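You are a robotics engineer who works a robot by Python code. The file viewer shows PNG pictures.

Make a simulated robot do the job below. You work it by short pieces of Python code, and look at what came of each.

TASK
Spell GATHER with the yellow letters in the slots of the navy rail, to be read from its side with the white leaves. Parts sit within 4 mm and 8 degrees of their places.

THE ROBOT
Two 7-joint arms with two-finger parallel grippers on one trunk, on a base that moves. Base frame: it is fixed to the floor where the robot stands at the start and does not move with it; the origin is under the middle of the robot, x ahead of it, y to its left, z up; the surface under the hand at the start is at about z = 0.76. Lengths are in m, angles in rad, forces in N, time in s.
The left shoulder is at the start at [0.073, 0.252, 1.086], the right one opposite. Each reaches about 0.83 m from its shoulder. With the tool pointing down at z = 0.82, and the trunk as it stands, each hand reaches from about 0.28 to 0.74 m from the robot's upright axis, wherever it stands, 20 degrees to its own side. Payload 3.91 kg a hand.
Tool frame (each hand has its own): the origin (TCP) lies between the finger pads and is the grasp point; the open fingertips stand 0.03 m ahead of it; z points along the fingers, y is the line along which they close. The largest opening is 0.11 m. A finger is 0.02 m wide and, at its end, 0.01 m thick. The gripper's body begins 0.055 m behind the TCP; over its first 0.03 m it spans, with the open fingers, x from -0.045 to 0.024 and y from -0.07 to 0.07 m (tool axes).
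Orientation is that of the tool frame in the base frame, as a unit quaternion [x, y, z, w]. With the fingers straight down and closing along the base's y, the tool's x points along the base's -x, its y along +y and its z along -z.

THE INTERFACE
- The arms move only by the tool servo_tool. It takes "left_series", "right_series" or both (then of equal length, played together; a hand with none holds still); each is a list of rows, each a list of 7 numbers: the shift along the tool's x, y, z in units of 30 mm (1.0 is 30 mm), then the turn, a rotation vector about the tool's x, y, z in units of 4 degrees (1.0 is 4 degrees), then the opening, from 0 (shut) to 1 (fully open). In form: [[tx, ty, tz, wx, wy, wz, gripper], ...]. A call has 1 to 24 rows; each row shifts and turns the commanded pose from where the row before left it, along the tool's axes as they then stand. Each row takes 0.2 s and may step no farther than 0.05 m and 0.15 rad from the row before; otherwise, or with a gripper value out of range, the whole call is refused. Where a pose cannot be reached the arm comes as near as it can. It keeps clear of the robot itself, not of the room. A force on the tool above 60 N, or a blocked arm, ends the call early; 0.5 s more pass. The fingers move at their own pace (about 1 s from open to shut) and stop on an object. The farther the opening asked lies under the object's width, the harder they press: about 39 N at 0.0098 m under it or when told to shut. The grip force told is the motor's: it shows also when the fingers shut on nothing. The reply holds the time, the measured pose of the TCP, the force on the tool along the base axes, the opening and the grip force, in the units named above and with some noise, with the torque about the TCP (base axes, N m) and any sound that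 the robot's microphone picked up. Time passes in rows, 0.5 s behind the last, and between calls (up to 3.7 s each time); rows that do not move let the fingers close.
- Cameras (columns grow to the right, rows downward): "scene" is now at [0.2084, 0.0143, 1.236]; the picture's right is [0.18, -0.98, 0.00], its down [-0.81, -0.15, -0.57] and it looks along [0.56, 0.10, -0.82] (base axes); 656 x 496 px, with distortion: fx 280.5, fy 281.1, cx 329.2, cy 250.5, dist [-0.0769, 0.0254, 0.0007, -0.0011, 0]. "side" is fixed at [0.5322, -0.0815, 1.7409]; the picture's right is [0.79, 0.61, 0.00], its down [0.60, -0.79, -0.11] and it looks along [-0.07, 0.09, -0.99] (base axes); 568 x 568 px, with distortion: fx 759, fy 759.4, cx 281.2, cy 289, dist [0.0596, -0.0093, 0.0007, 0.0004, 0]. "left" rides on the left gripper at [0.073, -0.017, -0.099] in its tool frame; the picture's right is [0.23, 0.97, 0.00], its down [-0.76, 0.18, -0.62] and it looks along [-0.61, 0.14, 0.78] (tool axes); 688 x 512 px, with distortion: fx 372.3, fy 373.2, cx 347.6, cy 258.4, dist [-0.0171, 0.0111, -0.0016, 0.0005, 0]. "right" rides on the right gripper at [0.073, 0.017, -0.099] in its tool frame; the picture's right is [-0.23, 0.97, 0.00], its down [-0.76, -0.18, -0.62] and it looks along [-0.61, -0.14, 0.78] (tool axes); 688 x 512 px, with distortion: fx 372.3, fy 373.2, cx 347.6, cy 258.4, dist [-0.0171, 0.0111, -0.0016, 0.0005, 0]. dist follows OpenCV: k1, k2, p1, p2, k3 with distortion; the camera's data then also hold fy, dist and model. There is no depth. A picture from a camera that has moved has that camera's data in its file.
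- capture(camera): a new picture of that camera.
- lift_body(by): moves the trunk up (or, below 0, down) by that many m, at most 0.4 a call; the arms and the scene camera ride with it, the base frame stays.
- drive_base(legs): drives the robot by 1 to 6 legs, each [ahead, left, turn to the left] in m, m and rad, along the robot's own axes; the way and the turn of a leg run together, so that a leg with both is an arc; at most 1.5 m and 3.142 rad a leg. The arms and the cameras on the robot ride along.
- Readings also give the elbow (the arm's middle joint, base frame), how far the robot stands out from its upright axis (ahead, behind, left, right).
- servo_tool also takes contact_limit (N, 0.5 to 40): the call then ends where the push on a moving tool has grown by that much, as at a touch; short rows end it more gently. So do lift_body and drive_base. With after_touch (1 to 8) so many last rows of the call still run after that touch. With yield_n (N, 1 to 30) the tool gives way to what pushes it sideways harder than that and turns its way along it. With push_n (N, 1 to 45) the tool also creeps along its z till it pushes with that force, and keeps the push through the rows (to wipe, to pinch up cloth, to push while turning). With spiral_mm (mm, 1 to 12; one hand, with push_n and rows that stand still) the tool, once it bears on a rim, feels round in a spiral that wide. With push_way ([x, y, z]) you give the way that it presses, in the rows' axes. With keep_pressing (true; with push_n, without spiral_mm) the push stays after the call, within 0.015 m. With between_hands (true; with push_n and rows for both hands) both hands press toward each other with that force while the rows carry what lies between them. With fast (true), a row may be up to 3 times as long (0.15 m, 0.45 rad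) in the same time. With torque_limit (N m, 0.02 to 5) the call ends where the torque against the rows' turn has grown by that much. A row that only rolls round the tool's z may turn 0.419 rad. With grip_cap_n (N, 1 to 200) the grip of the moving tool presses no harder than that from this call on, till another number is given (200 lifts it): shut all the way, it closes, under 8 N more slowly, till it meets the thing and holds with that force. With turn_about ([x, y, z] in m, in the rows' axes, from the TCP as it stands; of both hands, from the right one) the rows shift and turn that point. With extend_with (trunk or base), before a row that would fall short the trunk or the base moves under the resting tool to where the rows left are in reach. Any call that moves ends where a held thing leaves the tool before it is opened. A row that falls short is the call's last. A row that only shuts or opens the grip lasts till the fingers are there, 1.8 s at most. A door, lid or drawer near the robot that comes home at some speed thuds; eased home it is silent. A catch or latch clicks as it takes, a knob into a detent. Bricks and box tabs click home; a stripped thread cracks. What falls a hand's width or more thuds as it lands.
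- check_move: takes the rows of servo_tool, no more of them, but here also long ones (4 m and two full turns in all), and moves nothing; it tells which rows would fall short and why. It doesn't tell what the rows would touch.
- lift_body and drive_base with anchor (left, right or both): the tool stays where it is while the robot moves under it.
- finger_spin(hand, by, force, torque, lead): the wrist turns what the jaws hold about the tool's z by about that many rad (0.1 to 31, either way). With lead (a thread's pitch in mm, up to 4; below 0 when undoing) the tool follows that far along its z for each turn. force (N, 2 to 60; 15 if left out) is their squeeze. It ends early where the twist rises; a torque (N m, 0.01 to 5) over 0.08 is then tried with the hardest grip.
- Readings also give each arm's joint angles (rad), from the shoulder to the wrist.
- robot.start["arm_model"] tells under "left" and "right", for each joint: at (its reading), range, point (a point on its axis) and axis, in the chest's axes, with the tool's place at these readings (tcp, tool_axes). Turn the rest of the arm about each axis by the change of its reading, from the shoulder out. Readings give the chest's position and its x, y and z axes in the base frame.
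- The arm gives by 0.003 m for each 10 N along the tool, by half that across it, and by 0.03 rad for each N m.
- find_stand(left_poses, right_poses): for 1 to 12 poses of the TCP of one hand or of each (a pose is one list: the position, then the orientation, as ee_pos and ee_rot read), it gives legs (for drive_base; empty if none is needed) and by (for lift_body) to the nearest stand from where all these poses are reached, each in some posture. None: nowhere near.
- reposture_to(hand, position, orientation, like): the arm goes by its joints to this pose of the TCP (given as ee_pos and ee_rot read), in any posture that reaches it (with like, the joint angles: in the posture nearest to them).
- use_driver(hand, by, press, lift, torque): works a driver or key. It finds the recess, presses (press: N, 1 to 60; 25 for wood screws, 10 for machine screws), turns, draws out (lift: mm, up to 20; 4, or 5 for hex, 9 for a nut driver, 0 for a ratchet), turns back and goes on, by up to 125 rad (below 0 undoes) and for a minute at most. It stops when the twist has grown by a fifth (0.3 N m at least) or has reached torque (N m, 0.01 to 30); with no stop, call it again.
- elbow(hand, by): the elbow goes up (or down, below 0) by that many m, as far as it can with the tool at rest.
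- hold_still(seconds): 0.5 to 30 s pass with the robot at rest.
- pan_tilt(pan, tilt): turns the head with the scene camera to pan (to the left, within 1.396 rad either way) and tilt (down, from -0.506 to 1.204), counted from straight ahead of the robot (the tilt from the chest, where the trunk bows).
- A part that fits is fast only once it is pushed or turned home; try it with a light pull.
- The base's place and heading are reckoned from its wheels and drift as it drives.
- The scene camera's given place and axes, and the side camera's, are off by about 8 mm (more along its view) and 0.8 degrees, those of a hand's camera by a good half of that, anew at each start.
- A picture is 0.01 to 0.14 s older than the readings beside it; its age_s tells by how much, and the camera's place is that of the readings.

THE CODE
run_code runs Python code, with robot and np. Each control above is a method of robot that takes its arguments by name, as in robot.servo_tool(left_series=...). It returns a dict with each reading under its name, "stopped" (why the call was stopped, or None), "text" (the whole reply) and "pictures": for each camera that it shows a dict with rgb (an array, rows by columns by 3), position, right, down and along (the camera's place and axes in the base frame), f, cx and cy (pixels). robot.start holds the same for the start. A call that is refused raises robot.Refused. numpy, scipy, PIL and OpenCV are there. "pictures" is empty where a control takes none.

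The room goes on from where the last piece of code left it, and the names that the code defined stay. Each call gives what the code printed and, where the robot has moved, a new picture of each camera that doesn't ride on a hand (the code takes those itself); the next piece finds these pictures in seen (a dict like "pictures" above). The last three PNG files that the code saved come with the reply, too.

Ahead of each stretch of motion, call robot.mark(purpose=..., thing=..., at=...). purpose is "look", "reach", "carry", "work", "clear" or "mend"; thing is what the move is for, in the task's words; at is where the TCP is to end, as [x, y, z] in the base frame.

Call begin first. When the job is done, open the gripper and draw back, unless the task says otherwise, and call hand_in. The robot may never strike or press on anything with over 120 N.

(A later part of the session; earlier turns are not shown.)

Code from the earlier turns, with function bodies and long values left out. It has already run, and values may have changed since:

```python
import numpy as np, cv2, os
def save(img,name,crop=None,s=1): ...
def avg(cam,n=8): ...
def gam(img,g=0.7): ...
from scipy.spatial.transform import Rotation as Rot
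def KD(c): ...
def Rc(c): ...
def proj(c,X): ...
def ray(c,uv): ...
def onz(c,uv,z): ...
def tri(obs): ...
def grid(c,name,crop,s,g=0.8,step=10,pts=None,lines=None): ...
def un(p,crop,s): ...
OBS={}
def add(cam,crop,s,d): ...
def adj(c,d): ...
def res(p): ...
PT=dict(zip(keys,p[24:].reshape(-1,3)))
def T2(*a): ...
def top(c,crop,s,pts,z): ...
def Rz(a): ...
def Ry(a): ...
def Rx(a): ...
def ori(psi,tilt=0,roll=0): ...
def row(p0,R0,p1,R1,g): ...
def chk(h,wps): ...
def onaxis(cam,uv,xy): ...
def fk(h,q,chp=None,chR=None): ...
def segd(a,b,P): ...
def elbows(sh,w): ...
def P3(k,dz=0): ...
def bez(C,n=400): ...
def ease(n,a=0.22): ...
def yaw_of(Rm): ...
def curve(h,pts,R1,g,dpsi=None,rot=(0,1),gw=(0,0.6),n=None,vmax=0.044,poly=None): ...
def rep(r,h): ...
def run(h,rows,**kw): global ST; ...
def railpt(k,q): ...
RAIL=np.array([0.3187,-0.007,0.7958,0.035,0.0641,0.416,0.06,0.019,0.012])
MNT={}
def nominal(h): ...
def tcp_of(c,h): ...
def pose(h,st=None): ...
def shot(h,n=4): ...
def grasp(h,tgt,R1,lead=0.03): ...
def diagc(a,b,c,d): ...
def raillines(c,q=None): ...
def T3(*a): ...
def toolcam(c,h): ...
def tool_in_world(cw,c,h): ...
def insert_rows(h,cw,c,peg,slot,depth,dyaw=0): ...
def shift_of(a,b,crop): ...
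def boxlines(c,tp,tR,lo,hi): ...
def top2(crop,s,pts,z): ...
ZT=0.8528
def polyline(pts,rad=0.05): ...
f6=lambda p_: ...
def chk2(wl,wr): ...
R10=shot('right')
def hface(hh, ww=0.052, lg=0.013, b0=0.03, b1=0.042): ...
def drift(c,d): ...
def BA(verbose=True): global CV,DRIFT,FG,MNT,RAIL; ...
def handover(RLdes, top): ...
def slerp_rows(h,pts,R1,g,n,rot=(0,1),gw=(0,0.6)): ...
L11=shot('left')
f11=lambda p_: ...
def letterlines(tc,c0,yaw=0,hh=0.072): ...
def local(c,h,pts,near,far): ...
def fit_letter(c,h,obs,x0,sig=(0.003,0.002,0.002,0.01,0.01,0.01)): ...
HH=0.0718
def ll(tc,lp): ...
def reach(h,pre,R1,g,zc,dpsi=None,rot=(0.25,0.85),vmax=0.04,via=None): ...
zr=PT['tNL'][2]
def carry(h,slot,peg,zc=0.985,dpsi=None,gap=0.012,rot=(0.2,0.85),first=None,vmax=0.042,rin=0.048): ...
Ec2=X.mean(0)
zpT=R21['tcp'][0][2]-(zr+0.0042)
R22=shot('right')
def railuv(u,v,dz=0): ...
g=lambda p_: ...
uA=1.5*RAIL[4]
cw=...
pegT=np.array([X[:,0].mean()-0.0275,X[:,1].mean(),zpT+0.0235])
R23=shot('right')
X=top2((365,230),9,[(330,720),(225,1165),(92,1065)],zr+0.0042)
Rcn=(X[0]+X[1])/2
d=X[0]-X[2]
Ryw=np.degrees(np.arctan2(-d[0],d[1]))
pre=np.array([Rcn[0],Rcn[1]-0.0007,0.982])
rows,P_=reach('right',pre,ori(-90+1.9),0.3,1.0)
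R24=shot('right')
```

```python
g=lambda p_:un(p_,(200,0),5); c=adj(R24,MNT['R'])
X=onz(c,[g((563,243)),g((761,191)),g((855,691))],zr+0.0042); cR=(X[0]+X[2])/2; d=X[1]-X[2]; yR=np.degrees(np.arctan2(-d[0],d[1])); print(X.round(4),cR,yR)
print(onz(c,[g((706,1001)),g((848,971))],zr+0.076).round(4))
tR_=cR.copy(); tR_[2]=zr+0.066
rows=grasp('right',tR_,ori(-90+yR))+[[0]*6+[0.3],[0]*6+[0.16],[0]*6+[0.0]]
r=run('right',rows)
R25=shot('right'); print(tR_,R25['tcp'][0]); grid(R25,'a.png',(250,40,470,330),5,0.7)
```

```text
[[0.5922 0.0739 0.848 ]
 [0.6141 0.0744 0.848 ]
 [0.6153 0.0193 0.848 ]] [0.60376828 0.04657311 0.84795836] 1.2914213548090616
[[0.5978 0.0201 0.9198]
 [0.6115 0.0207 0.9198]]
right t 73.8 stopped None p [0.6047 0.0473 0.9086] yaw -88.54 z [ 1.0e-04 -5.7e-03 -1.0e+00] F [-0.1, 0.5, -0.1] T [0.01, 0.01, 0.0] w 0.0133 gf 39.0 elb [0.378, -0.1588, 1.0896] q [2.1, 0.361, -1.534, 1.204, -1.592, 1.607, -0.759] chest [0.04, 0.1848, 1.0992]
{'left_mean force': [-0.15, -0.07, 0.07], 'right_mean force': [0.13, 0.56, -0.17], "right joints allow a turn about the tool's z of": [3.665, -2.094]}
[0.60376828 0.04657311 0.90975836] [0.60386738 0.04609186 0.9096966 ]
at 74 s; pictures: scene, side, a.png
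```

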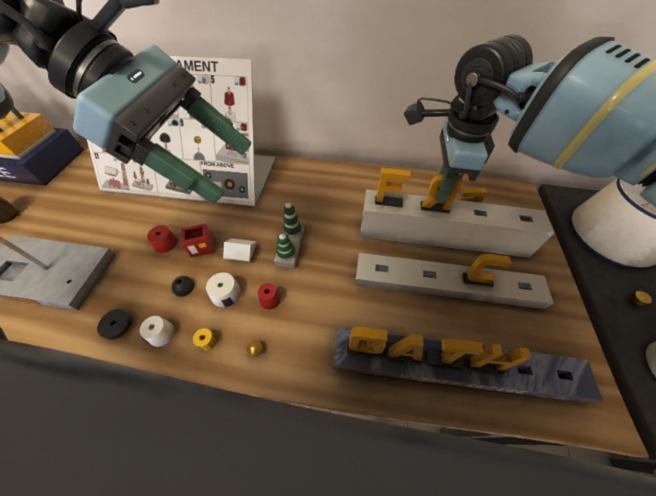

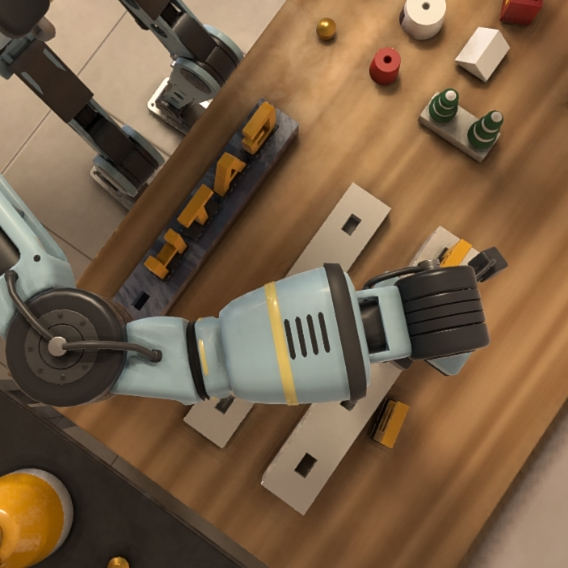

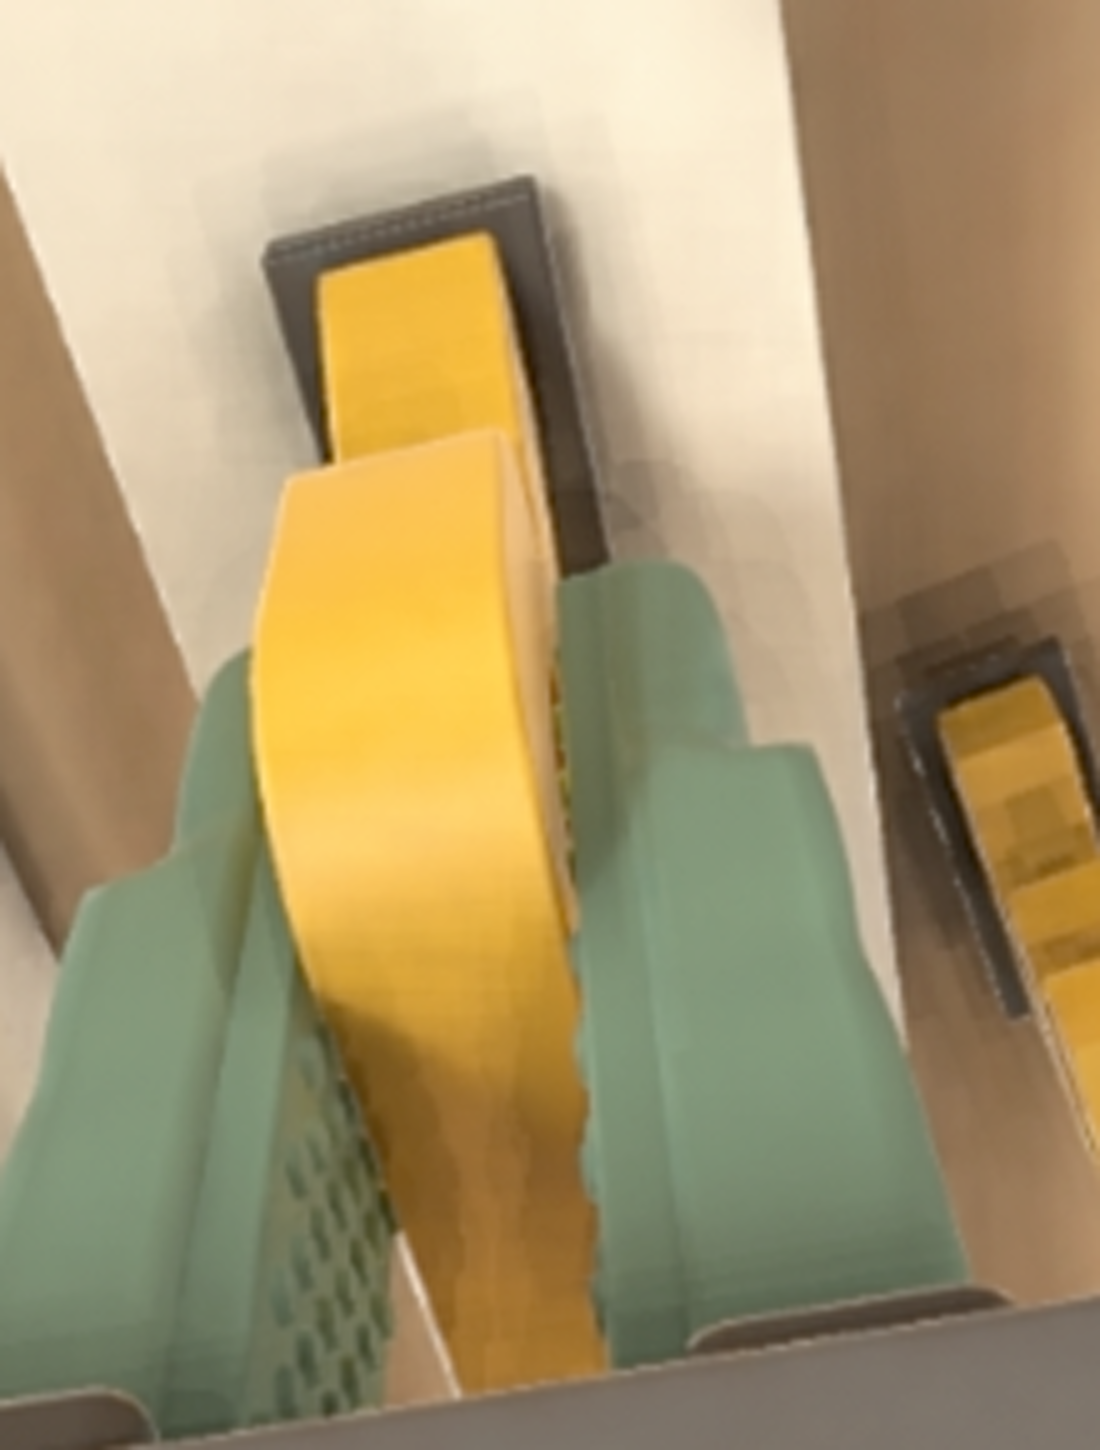

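```python
tc=toolcam(R25,'right'); g=lambda p_:un(p_,(250,40),5)
zpR=R25['tcp'][0][2]-(zr+0.0042)
X=onz(tc,[g((262,262)),g((538,190))],zpR); print(zpR,X.round(4))
pegR=np.array([X[:,0].mean()-0.0275,X[:,1].mean(),zpR+0.0235]); print(pegR)
def turn_rows(h,P,f,R1,dpsi,g):
    p0,Ra=pose(h); d=(yaw_of(R1)-yaw_of(Ra)+180)%360-180; d+=360*round((dpsi-d)/360)
    rest=Rot.from_matrix((Rz(d)@Ra).T@R1).as_rotvec(); rows=[];pp,Rp=p0,Ra
    for a,x in zip(P,f):
        b=Rz(d*x)@Ra@Rot.from_rotvec(rest*x).as_matrix(); rows.append(row(pp,Rp,a,b,g)); pp,Rp=a,b
    A=np.array(rows); print('turn',round(d,1),'max step',np.linalg.norm(A[:,:3],axis=1).max()*.03,np.linalg.norm(A[:,3:6],axis=1).max()*np.radians(4)); return rows
def sample(B,s):
    Ls=np.r_[0,np.cumsum(np.linalg.norm(np.diff(B,axis=0),axis=1))]; return np.c_[[np.interp(np.array(s)*Ls[-1],Ls,B[:,j]) for j in range(3)]].T
p0,Ra=pose('right'); RP=ori(90+np.degrees(RAIL[3])); tgt=railpt('r6',RAIL)+[0,0,0.014]-RP@pegR
B=polyline([p0,[p0[0],p0[1],0.985],[tgt[0],tgt[1],0.985],tgt],[(0.04,0.05),(0.07,0.06)])
v=np.r_[0.75,[1]*19,0.9,0.75,0.55,0.3]; P_=sample(B,np.cumsum(v)/v.sum())
w=np.r_[0,0,0.55,[1]*20,0.65]; rows=turn_rows('right',P_,np.cumsum(w)/w.sum(),RP,-180,0.0)
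print(P_.round(3)[[0,1,2,3,-5,-4,-3,-2,-1]],robot.check_move(right_series=rows)['text'])
grid(L11,'a.png',(0,0,688,400),2.2); grid(R10,'b.png',(0,0,344,300),3.5,0.6)
```

```text
0.061738242690881906 [[ 0.0267 -0.0115  0.0617]
 [ 0.027   0.0106  0.0617]]
[-0.00063452 -0.00042725  0.08523824]
turn -179.5 max step 0.02145400442053919 0.1477737150684678
[[ 0.604  0.046  0.926]
 [ 0.604  0.046  0.947]
 [ 0.599  0.042  0.968]
 [ 0.586  0.032  0.981]
 [ 0.332 -0.168  0.943]
 [ 0.331 -0.169  0.924]
 [ 0.331 -0.169  0.908]
 [ 0.331 -0.169  0.896]
 [ 0.331 -0.169  0.889]] every row is in reach
at 74 s; pictures: scene, side, a.png, b.png
```

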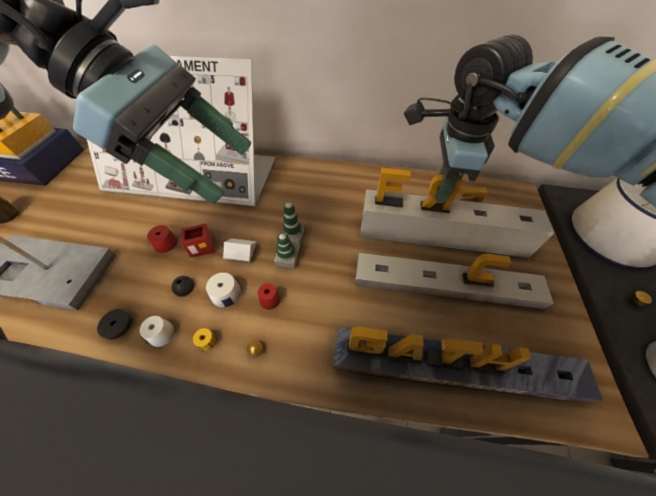

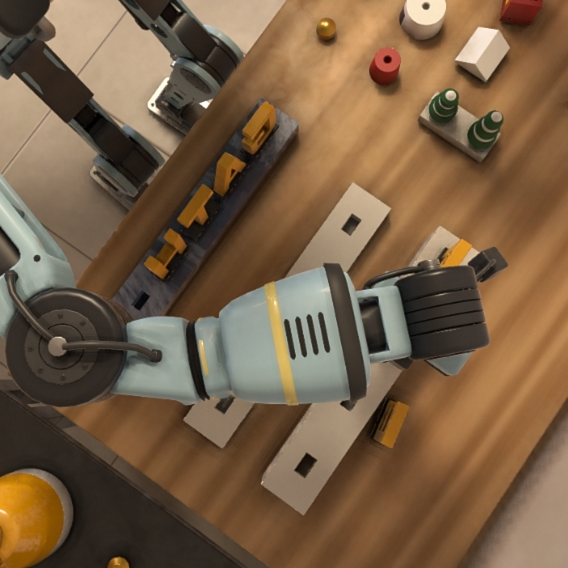

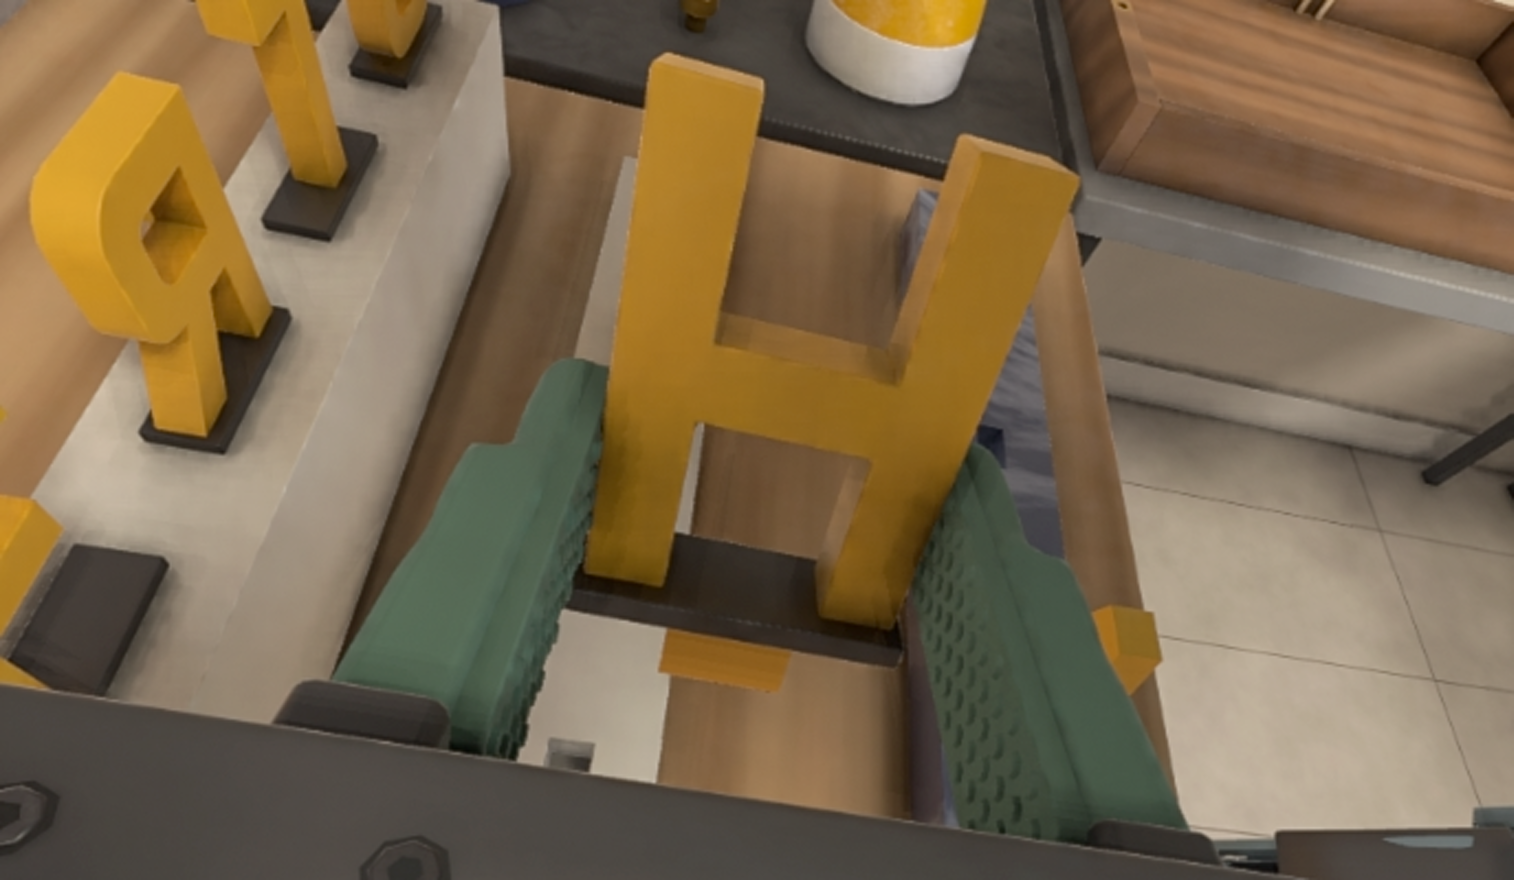

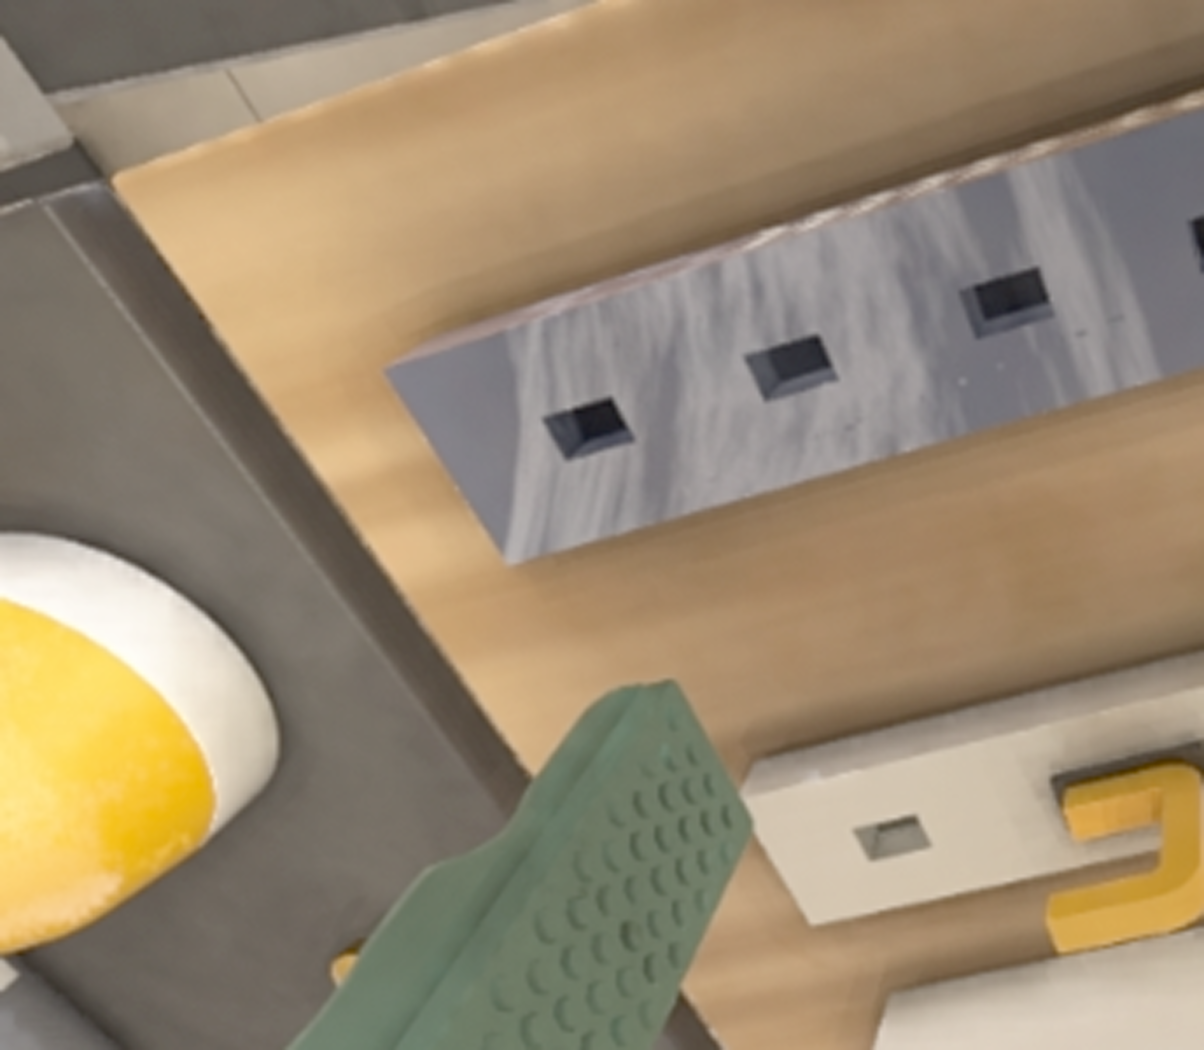

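```python
robot.mark(purpose='carry',thing='letter R, turned to read right, to slot 6 of the navy rail',at=(tgt-[0,0,0.033]).tolist())
r=run('right',rows)
R26=shot('right'); print(tgt,R26['tcp'][0],yaw_of(R26['tcp'][1]),R26['tcp'][1][:,2])
grid(R26,'a.png',(0,0,688,400),2.2,lines=raillines(adj(R26,MNT['R'])))
grid(R26,'b.png',(220,0,440,240),6,0.6)
```

```text
right t 79.0 stopped None p [ 0.3317 -0.1691  0.888 ] yaw 91.62 z [-0.007  -0.0043 -1.    ] F [0.7, 1.0, -0.9] T [-0.05, 0.01, -0.02] w 0.0133 gf 39.6 elb [0.1225, -0.3965, 1.0878] q [2.107, 1.449, -1.599, 2.381, -1.59, 1.559, 2.468] chest [0.0403, 0.1852, 1.097]
{"right joints allow a turn about the tool's z of": [0.524, -5.411]}
[ 0.33063269 -0.16882199  0.88942919] [ 0.33071814 -0.16903262  0.88949391] 91.64217366104852 [-0.00486513 -0.00594244 -0.99997051]
at 79 s; pictures: scene, side, a.png, b.png
```

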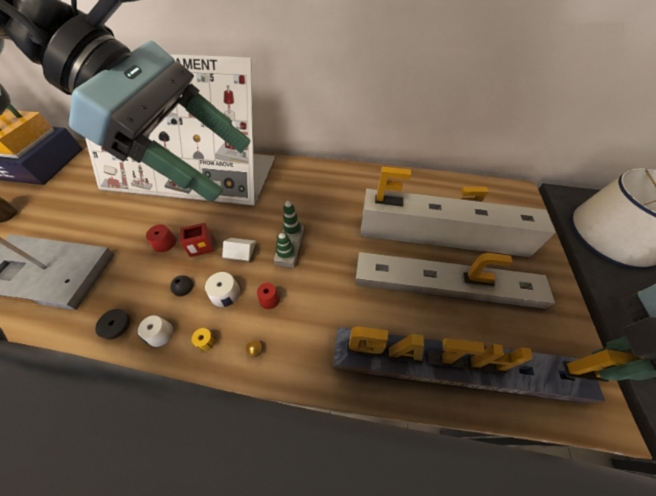

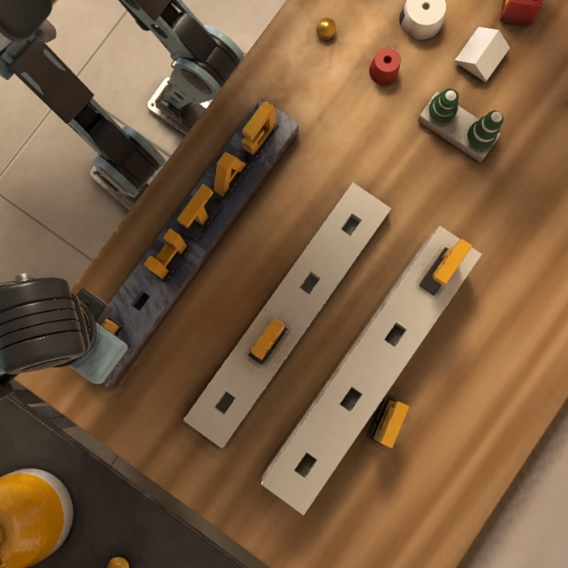

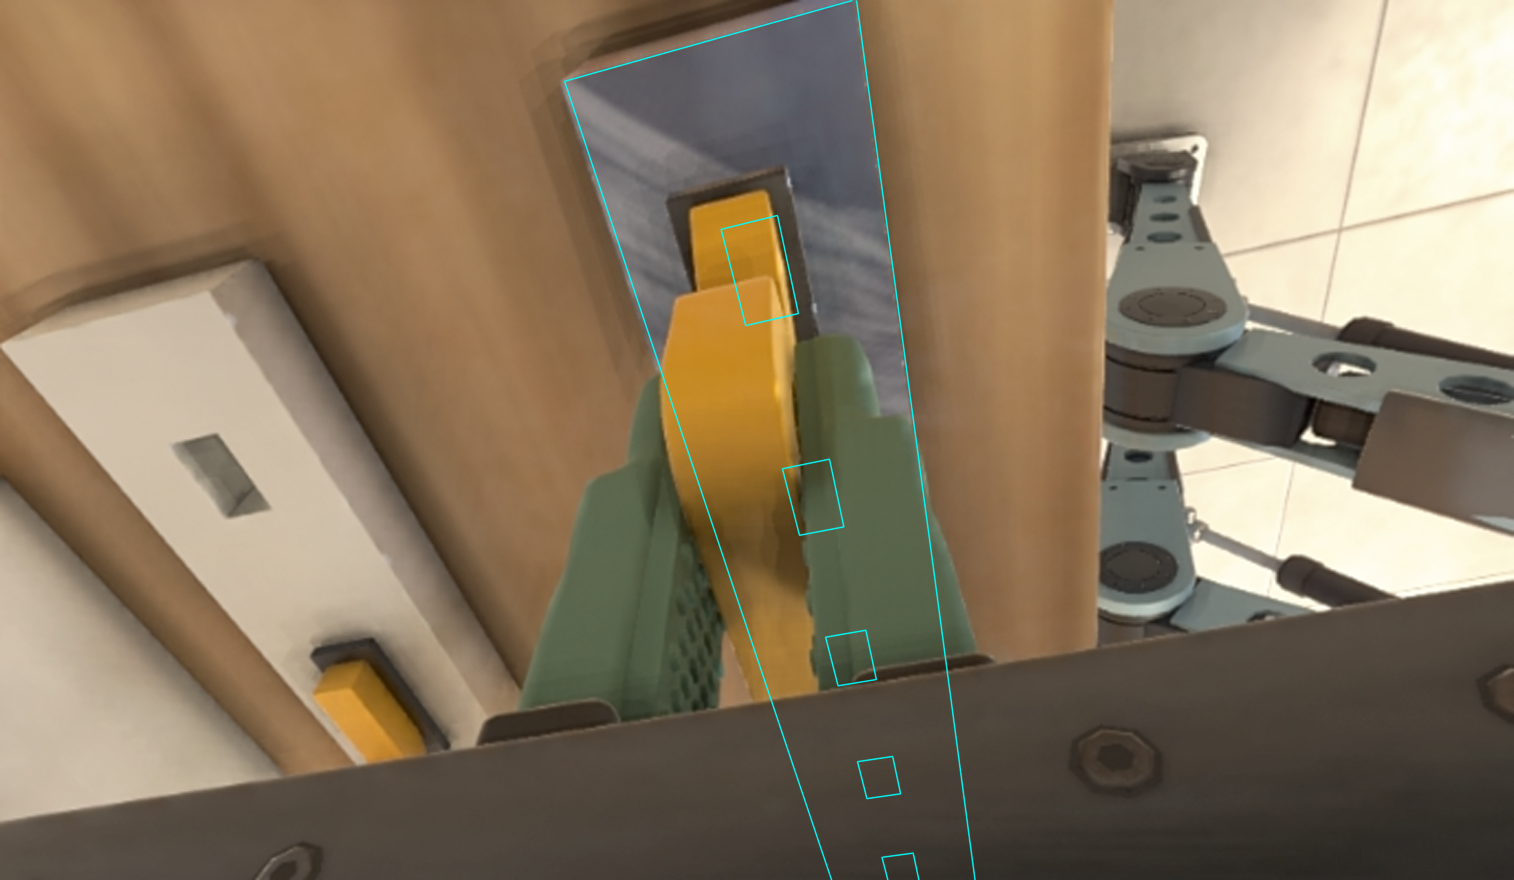

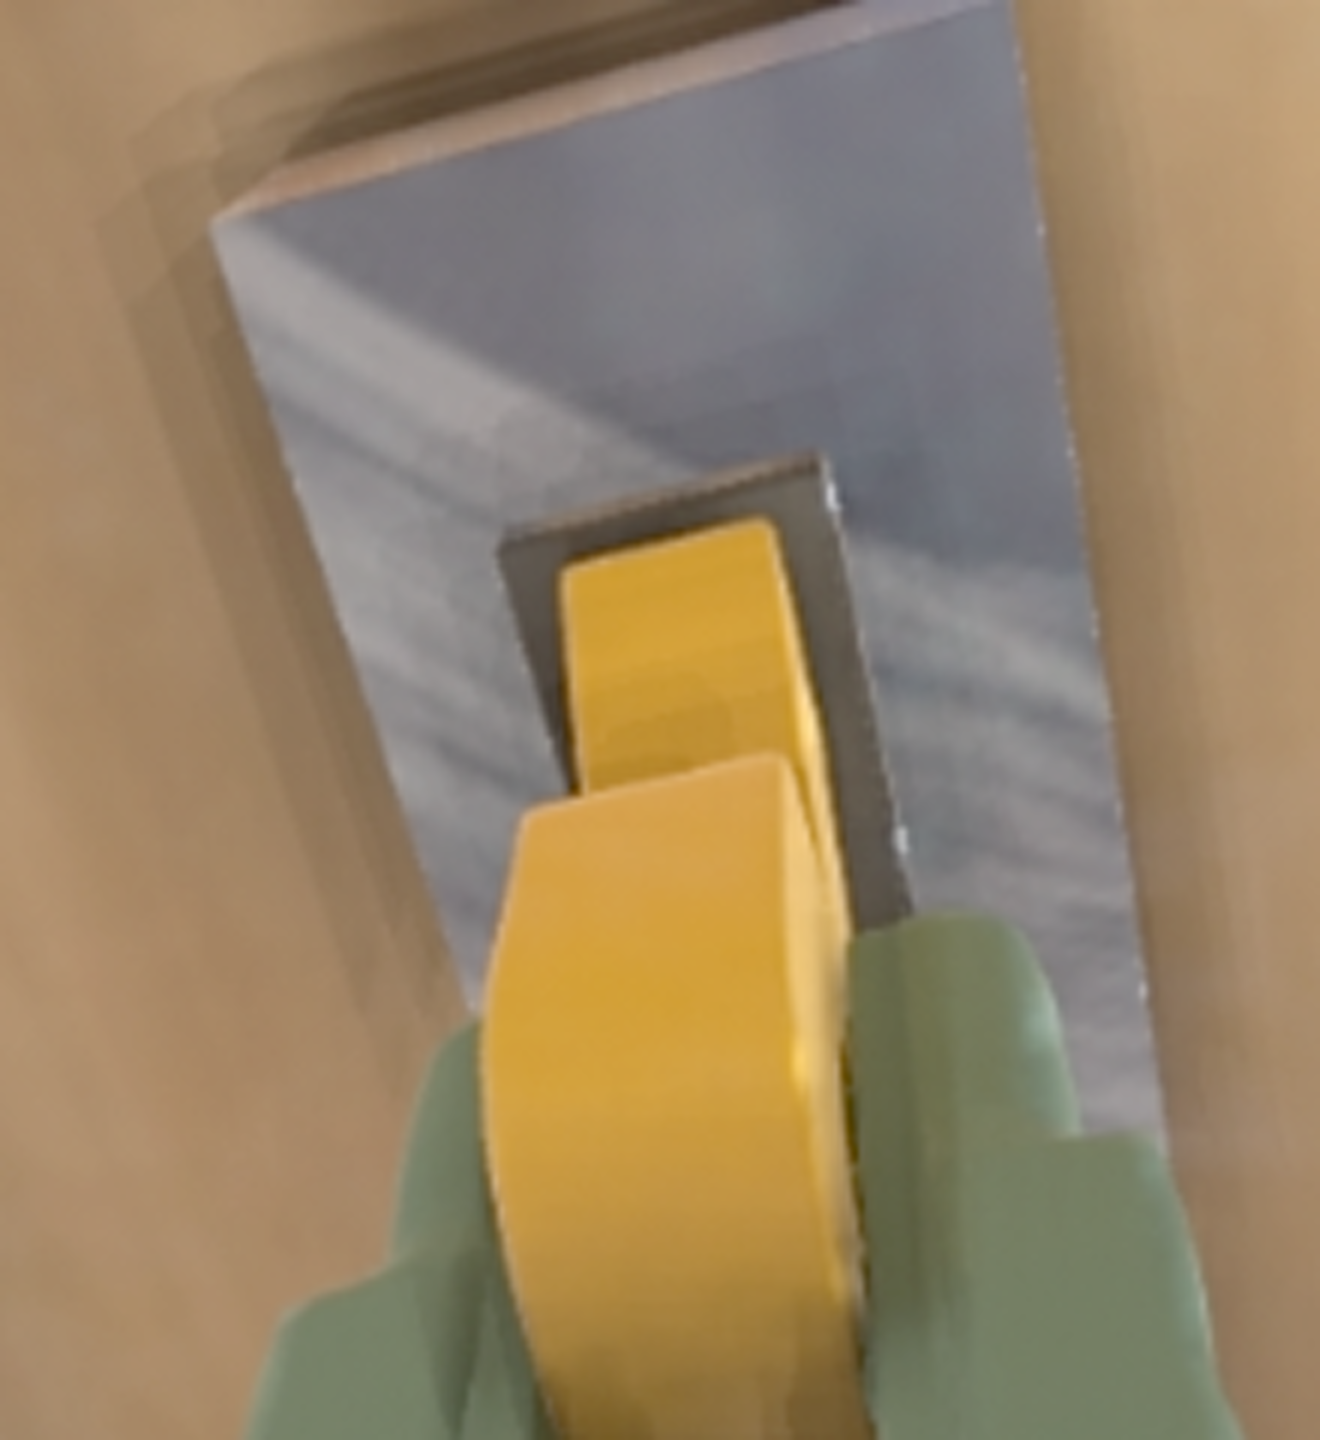

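```python
g=lambda p_:un(p_,(220,0),6); f2=lambda p_:un(p_,(0,0),2.2)
cw=local(R26,'right',dict(rFR=g((210,222)),lNR=f2((213,292)),lFR=f2((2,345)),ls4=f2(diagc((172,446),(217,433),(271,510),(228,519)))),[g(p_) for p_ in [(1014,5),(1041,230),(1143,990)]],[g(p_) for p_ in [(295,483),(475,1015)]])
X=onz(toolcam(R26,'right'),[g((494,556)),g((826,468))],zpR); print(X.round(4))
pegR=np.array([X[:,0].mean()-0.0275,X[:,1].mean(),zpR+0.0235])
eu=((onz(cw,[g((860,38)),g((420,163))],RAIL[2])[:,:2]-RAIL[:2])@[-np.sin(RAIL[3]),np.cos(RAIL[3])]); print('end line u',eu.round(4),RAIL[5]/2)
rows=insert_rows('right',cw,R26,pegR,6,0.024,dyaw=0.15)
assert abs(eu.mean()+RAIL[5]/2)<0.0006
r=run('right',rows,contact_limit=8)
R27=shot('right'); print(R27['tcp'][0],'peg depth',RAIL[2]-(R27['tcp'][0][2]-pegR[2])); grid(R27,'a.png',(220,0,440,240),5,0.6,lines=raillines(adj(R27,MNT['R'])))
```

```text
view [ 0.0003 -0.      0.0009  0.0036 -0.0007  0.0032] res [ 0.3  2.1 -2.8 -0.1 -0.4 -0.5  1.9 -1.6 -1.8 -0.2  1.7  0.8  0.8]
[[ 0.0267 -0.0115  0.0617]
 [ 0.027   0.0106  0.0617]]
end line u [-0.2072 -0.2072] 0.20695259083567774
peg [ 0.3303 -0.1689  0.8033] slot [ 0.331  -0.1682  0.7902] err [ 0.0007  0.0007 -0.0131] yaw 91.48 z [-0.007  -0.0092 -0.9999]
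right t 81.9 stopped stopped in row 11 (right hand): the force on the tool changed by as much as was asked; the commanded pose now lies on the row's line, as far along as the tool got p [ 0.3316 -0.1671  0.8562] yaw 91.62 z [ 0.0028  0.     -1.    ] F [-0.2, -0.2, 1.0] T [0.0, 0.02, -0.03] w 0.0133 gf 38.7 elb [0.1257, -0.3945, 1.0763] q [2.025, 1.445, -1.635, 2.372, -1.684, 1.475, 2.466] chest [0.0401, 0.1852, 1.097]
{"right joints allow a turn about the tool's z of": [0.524, -5.411], 'stopped in row 11 (right hand)': "the force on the tool changed by as much as was asked; the commanded pose now lies on the row's line, as far along as the tool got"}
[ 0.33107837 -0.16880412  0.85624039] peg depth 0.01918879649770544
at 82 s; pictures: scene, side, a.png
```

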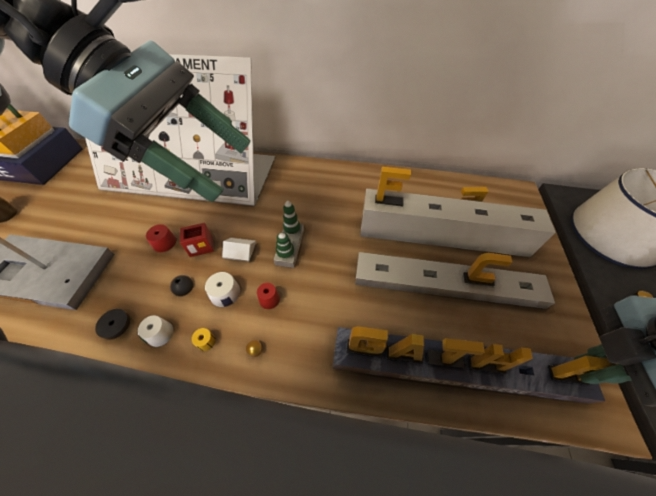

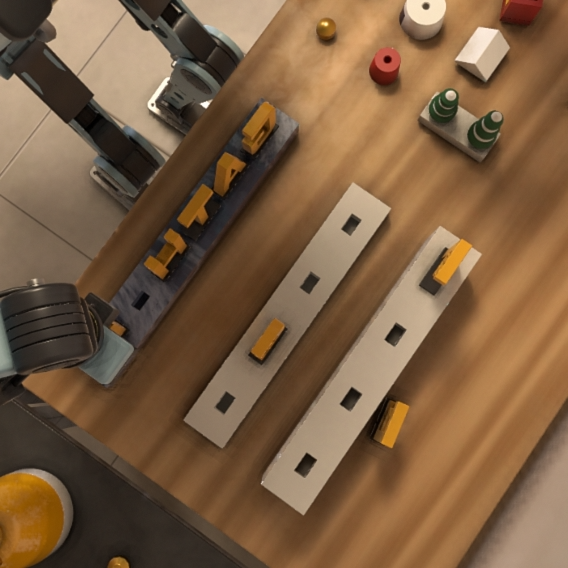

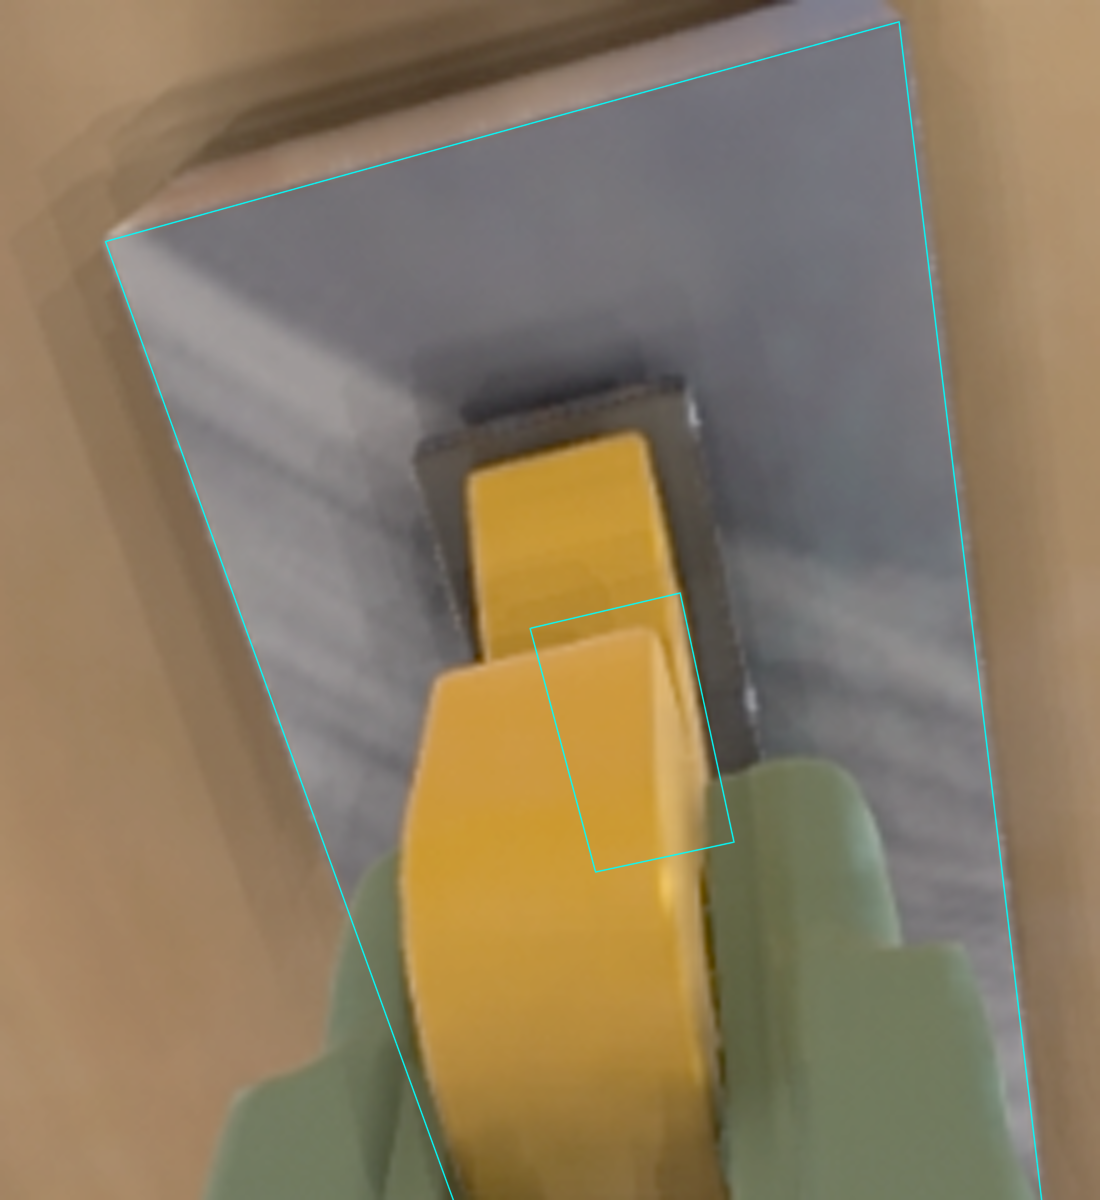

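```python
X=top2((275,360),9,[(1112,368),(1215,415),(1052,800),(952,752)],ZT); Ec=(X.mean(0)+Ec2)/2; Ey=12.9; wE=Rz(Ey)@[0,1,0]; print(X.mean(0),Ec2,PT['tFL'],PT['tFR'])
tE=Ec-0.014*wE; tE[2]=0.856
robot.mark(purpose='clear',thing='letter R',at=[0.331,-0.168,0.92])
r=run('right',[[0]*6+[0.3]])
pre=np.array([tE[0],tE[1],0.94]); p0,_=pose('right')
B=bez([p0,p0+[0,0,0.07],p0+[0,0,0.11],[p0[0],p0[1],0.97],[pre[0]-0.03,pre[1],0.985],pre+[0,0,0.02],pre])
v=np.r_[0.35,0.7,[1]*8,0.9,0.8,0.65,0.5,0.35,0.22,0.1]; P_=sample(B,np.cumsum(v)/v.sum()); w=np.r_[0,0,0,[1]*9,0,0,0,0,0]
rows=turn_rows('right',P_,np.cumsum(w)/w.sum(),ori(90+Ey),11,0.3)
for i,x in enumerate(rows): x[6]=0.3 if i<5 else 0.23
print(P_.round(3),robot.check_move(right_series=rows)['text'])
robot.mark(purpose='reach',thing='letter E',at=tE.tolist())
r=run('right',rows)
R28=shot('right'); print(pre,R28['tcp'][0],yaw_of(R28['tcp'][1]),R28['tcp'][1][:,2]); grid(R28,'a.png',(200,0,500,300),5,0.7)
```

```text
Traceback (most recent call last):
  File "code60", line 2, in <module>
    X=top2((275,360),9,[(1112,368),(1215,415),(1052,800),(952,752)],ZT); Ec=(X.mean(0)+Ec2)/2; Ey=12.9; wE=Rz(Ey)@[0,1,0]; print(X.mean(0),Ec2,PT['tFL'],PT['tFR'])
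                                                                                                                                                         ~~^^^^^^^
KeyError: 'tFR'
at 82 s; pictures: none, as the robot has not moved
```

```python
X=top2((275,360),9,[(1112,368),(1215,415),(1052,800),(952,752)],ZT); Ec=(X.mean(0)+Ec2)/2; Ey=12.9; wE=Rz(Ey)@[0,1,0]; print(X.mean(0),Ec2,PT['tFL'],onz(CV['D'],OBS['tFR']['D'],zr))
tE=Ec-0.014*wE; tE[2]=0.856
robot.mark(purpose='clear',thing='letter R',at=[0.331,-0.168,0.92])
r=run('right',[[0]*6+[0.3]])
pre=np.array([tE[0],tE[1],0.94]); p0,_=pose('right')
B=bez([p0,p0+[0,0,0.07],p0+[0,0,0.11],[p0[0],p0[1],0.97],[pre[0]-0.03,pre[1],0.985],pre+[0,0,0.02],pre])
v=np.r_[0.35,0.7,[1]*8,0.9,0.8,0.65,0.5,0.35,0.22,0.1]; P_=sample(B,np.cumsum(v)/v.sum()); w=np.r_[0,0,0,[1]*9,0,0,0,0,0]
rows=turn_rows('right',P_,np.cumsum(w)/w.sum(),ori(90+Ey),11,0.3)
for i,x in enumerate(rows): x[6]=0.3 if i<5 else 0.23
ck=robot.check_move(right_series=rows)['text']; print(P_.round(3),ck); assert ck.startswith('every')
robot.mark(purpose='reach',thing='letter E',at=tE.tolist())
r=run('right',rows)
R28=shot('right'); print(pre,R28['tcp'][0],yaw_of(R28['tcp'][1]),R28['tcp'][1][:,2]); grid(R28,'a.png',(200,0,500,300),5,0.7)
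```

```text
[ 0.66475613 -0.03809019  0.8528    ] [ 0.6644502  -0.03844473  0.8528    ] [0.6297696  0.18676806 0.84379754] [[ 0.64233677 -0.18343571  0.84375836]]
right t 82.9 stopped None p [ 0.3316 -0.1671  0.8562] yaw 91.78 z [ 0.0028  0.     -1.    ] F [-0.3, 0.4, -1.3] T [-0.01, -0.04, 0.0] w 0.0335 gf 0.1 elb [0.1239, -0.3938, 1.0812] q [2.025, 1.445, -1.635, 2.372, -1.684, 1.475, 2.466] chest [0.0402, 0.1852, 1.097]
{'left_mean force': [0.11, 0.1, -0.28], 'right_mean force': [0.17, 0.02, 0.01], "right joints allow a turn about the tool's z of": [0.524, -5.411]}
turn 11.2 max step 0.03499097702221312 0.021759695004143736
[[ 0.331 -0.169  0.868]
 [ 0.331 -0.169  0.893]
 [ 0.338 -0.166  0.927]
 [ 0.363 -0.157  0.949]
 [ 0.395 -0.145  0.959]
 [ 0.427 -0.133  0.964]
 [ 0.46  -0.121  0.967]
 [ 0.493 -0.109  0.969]
 [ 0.526 -0.098  0.969]
 [ 0.559 -0.086  0.968]
 [ 0.589 -0.076  0.966]
 [ 0.615 -0.067  0.964]
 [ 0.636 -0.061  0.96 ]
 [ 0.652 -0.056  0.955]
 [ 0.663 -0.053  0.95 ]
 [ 0.667 -0.052  0.943]
 [ 0.668 -0.052  0.94 ]] every row is in reach
right t 86.8 stopped None p [ 0.6678 -0.0498  0.9398] yaw 103.24 z [-3.0e-04  2.8e-03 -1.0e+00] F [-0.7, -0.2, -0.7] T [-0.02, -0.01, 0.0] w 0.0254 gf 0.0 elb [0.3742, -0.1524, 1.1048] q [2.164, 0.34, -1.524, 0.782, -1.578, 1.655, 1.777] chest [0.0413, 0.1852, 1.0943]
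{"right joints allow a turn about the tool's z of": [1.222, -4.712]}
[ 0.66772867 -0.05191412  0.94      ] [ 0.66737548 -0.04996652  0.94033692] 103.17956256484403 [-0.00133911  0.00182168 -0.99999744]
at 87 s; pictures: scene, side, a.png
```

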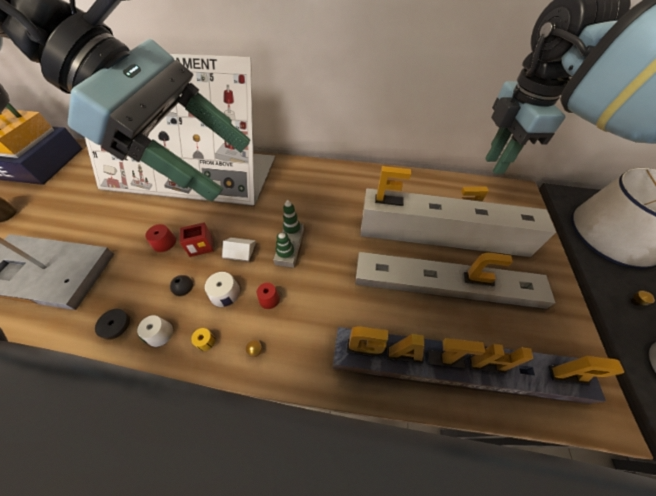

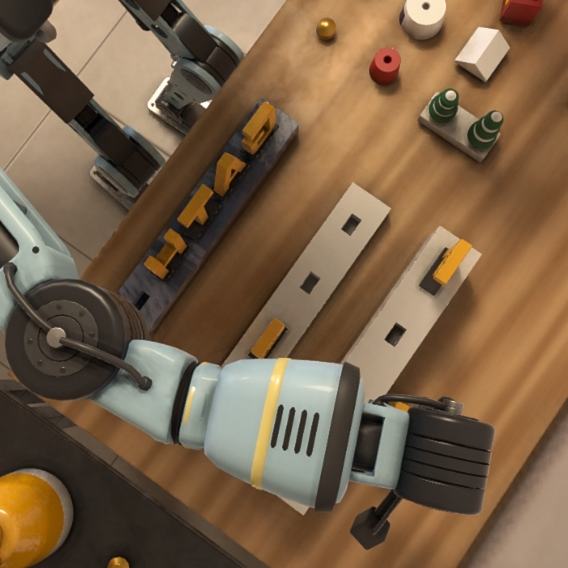

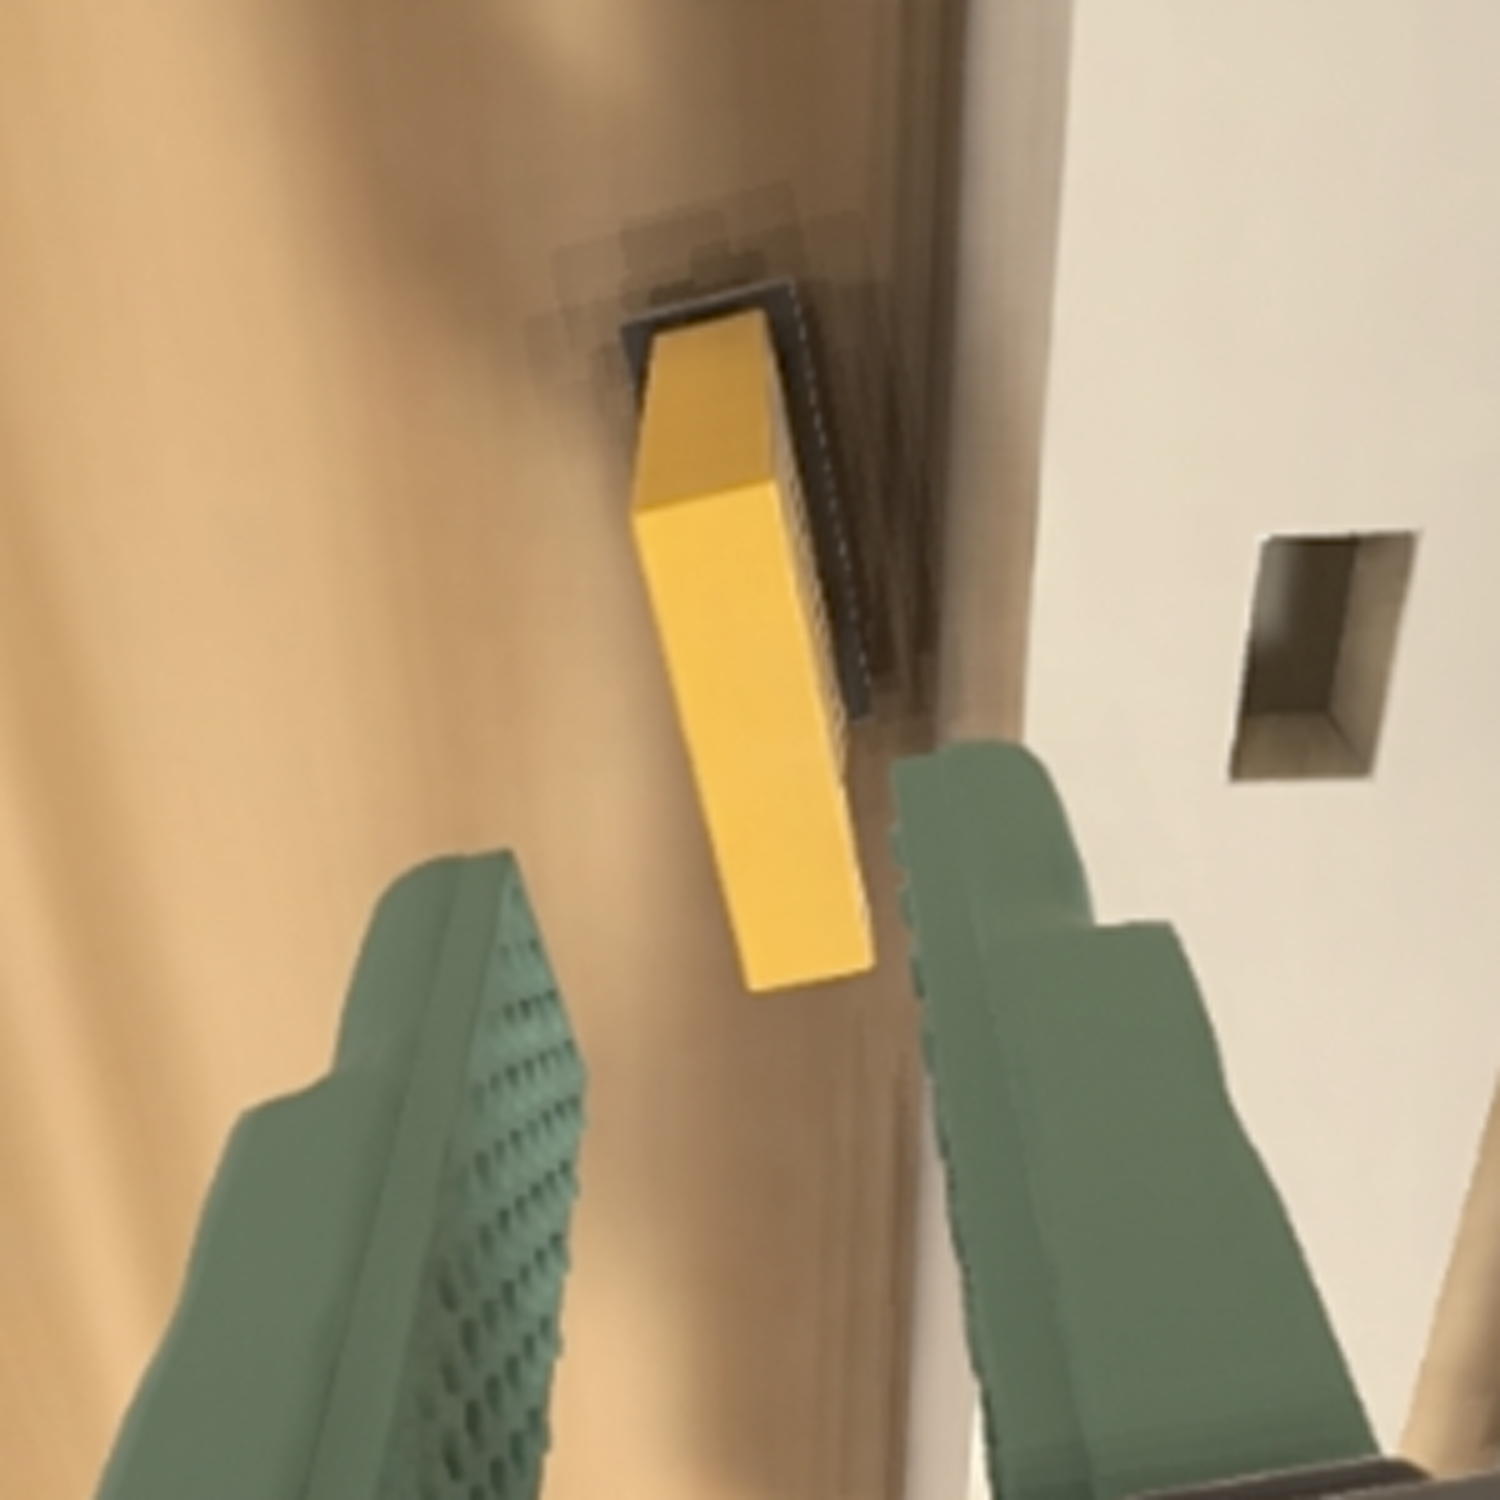

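```python
g=lambda p_:un(p_,(200,0),5); c=adj(R28,MNT['R']); tc=toolcam(R28,'right'); z0=R28['tcp'][0][2]
uvE=[g(p_) for p_ in [(632,514),(776,481),(749,994),(876,966)]]
X=onz(tc,uvE,z0-ZT); d=X[0]+X[1]-X[2]-X[3]; print(X.round(4),X.mean(0).round(4),np.degrees(np.arctan2(d[1],d[0])),np.linalg.norm(d)/2)
print('plate',onz(tc,[g(p_) for p_ in [(620,328),(792,285),(872,716)]],z0-ZT+HH).round(4))
print('rack edge',onz(tc,[g(p_) for p_ in [(1075,0),(1023,720),(968,1490)]],z0-zr).round(4))
print('finger outer',onz(tc,[g((1040,765))],0.027).round(4))
XE=onz(c,uvE,ZT); d=XE[2]+XE[3]-XE[0]-XE[1]; Ec=XE.mean(0); Ey=np.degrees(np.arctan2(-d[0],d[1])); print(Ec,Ey)
```

```text
[[ 0.0139 -0.0064  0.0875]
 [ 0.0138  0.0072  0.0875]
 [-0.0376 -0.007   0.0875]
 [-0.0374  0.0072  0.0875]] [-0.0118  0.0002  0.0875] 0.31787691862389256 0.05135260894971974
plate [[ 0.0161 -0.0108  0.1593]
 [ 0.016   0.0107  0.1593]
 [-0.0388  0.0105  0.1593]]
rack edge [[ 0.043   0.0392  0.0966]
 [-0.0175  0.0269  0.0966]
 [-0.1274  0.0046  0.0966]]
finger outer [[0.0086 0.0232 0.027 ]]
[ 0.66432799 -0.0383421   0.8528    ] 12.85223178890228
at 87 s; pictures: none, as the robot has not moved
```

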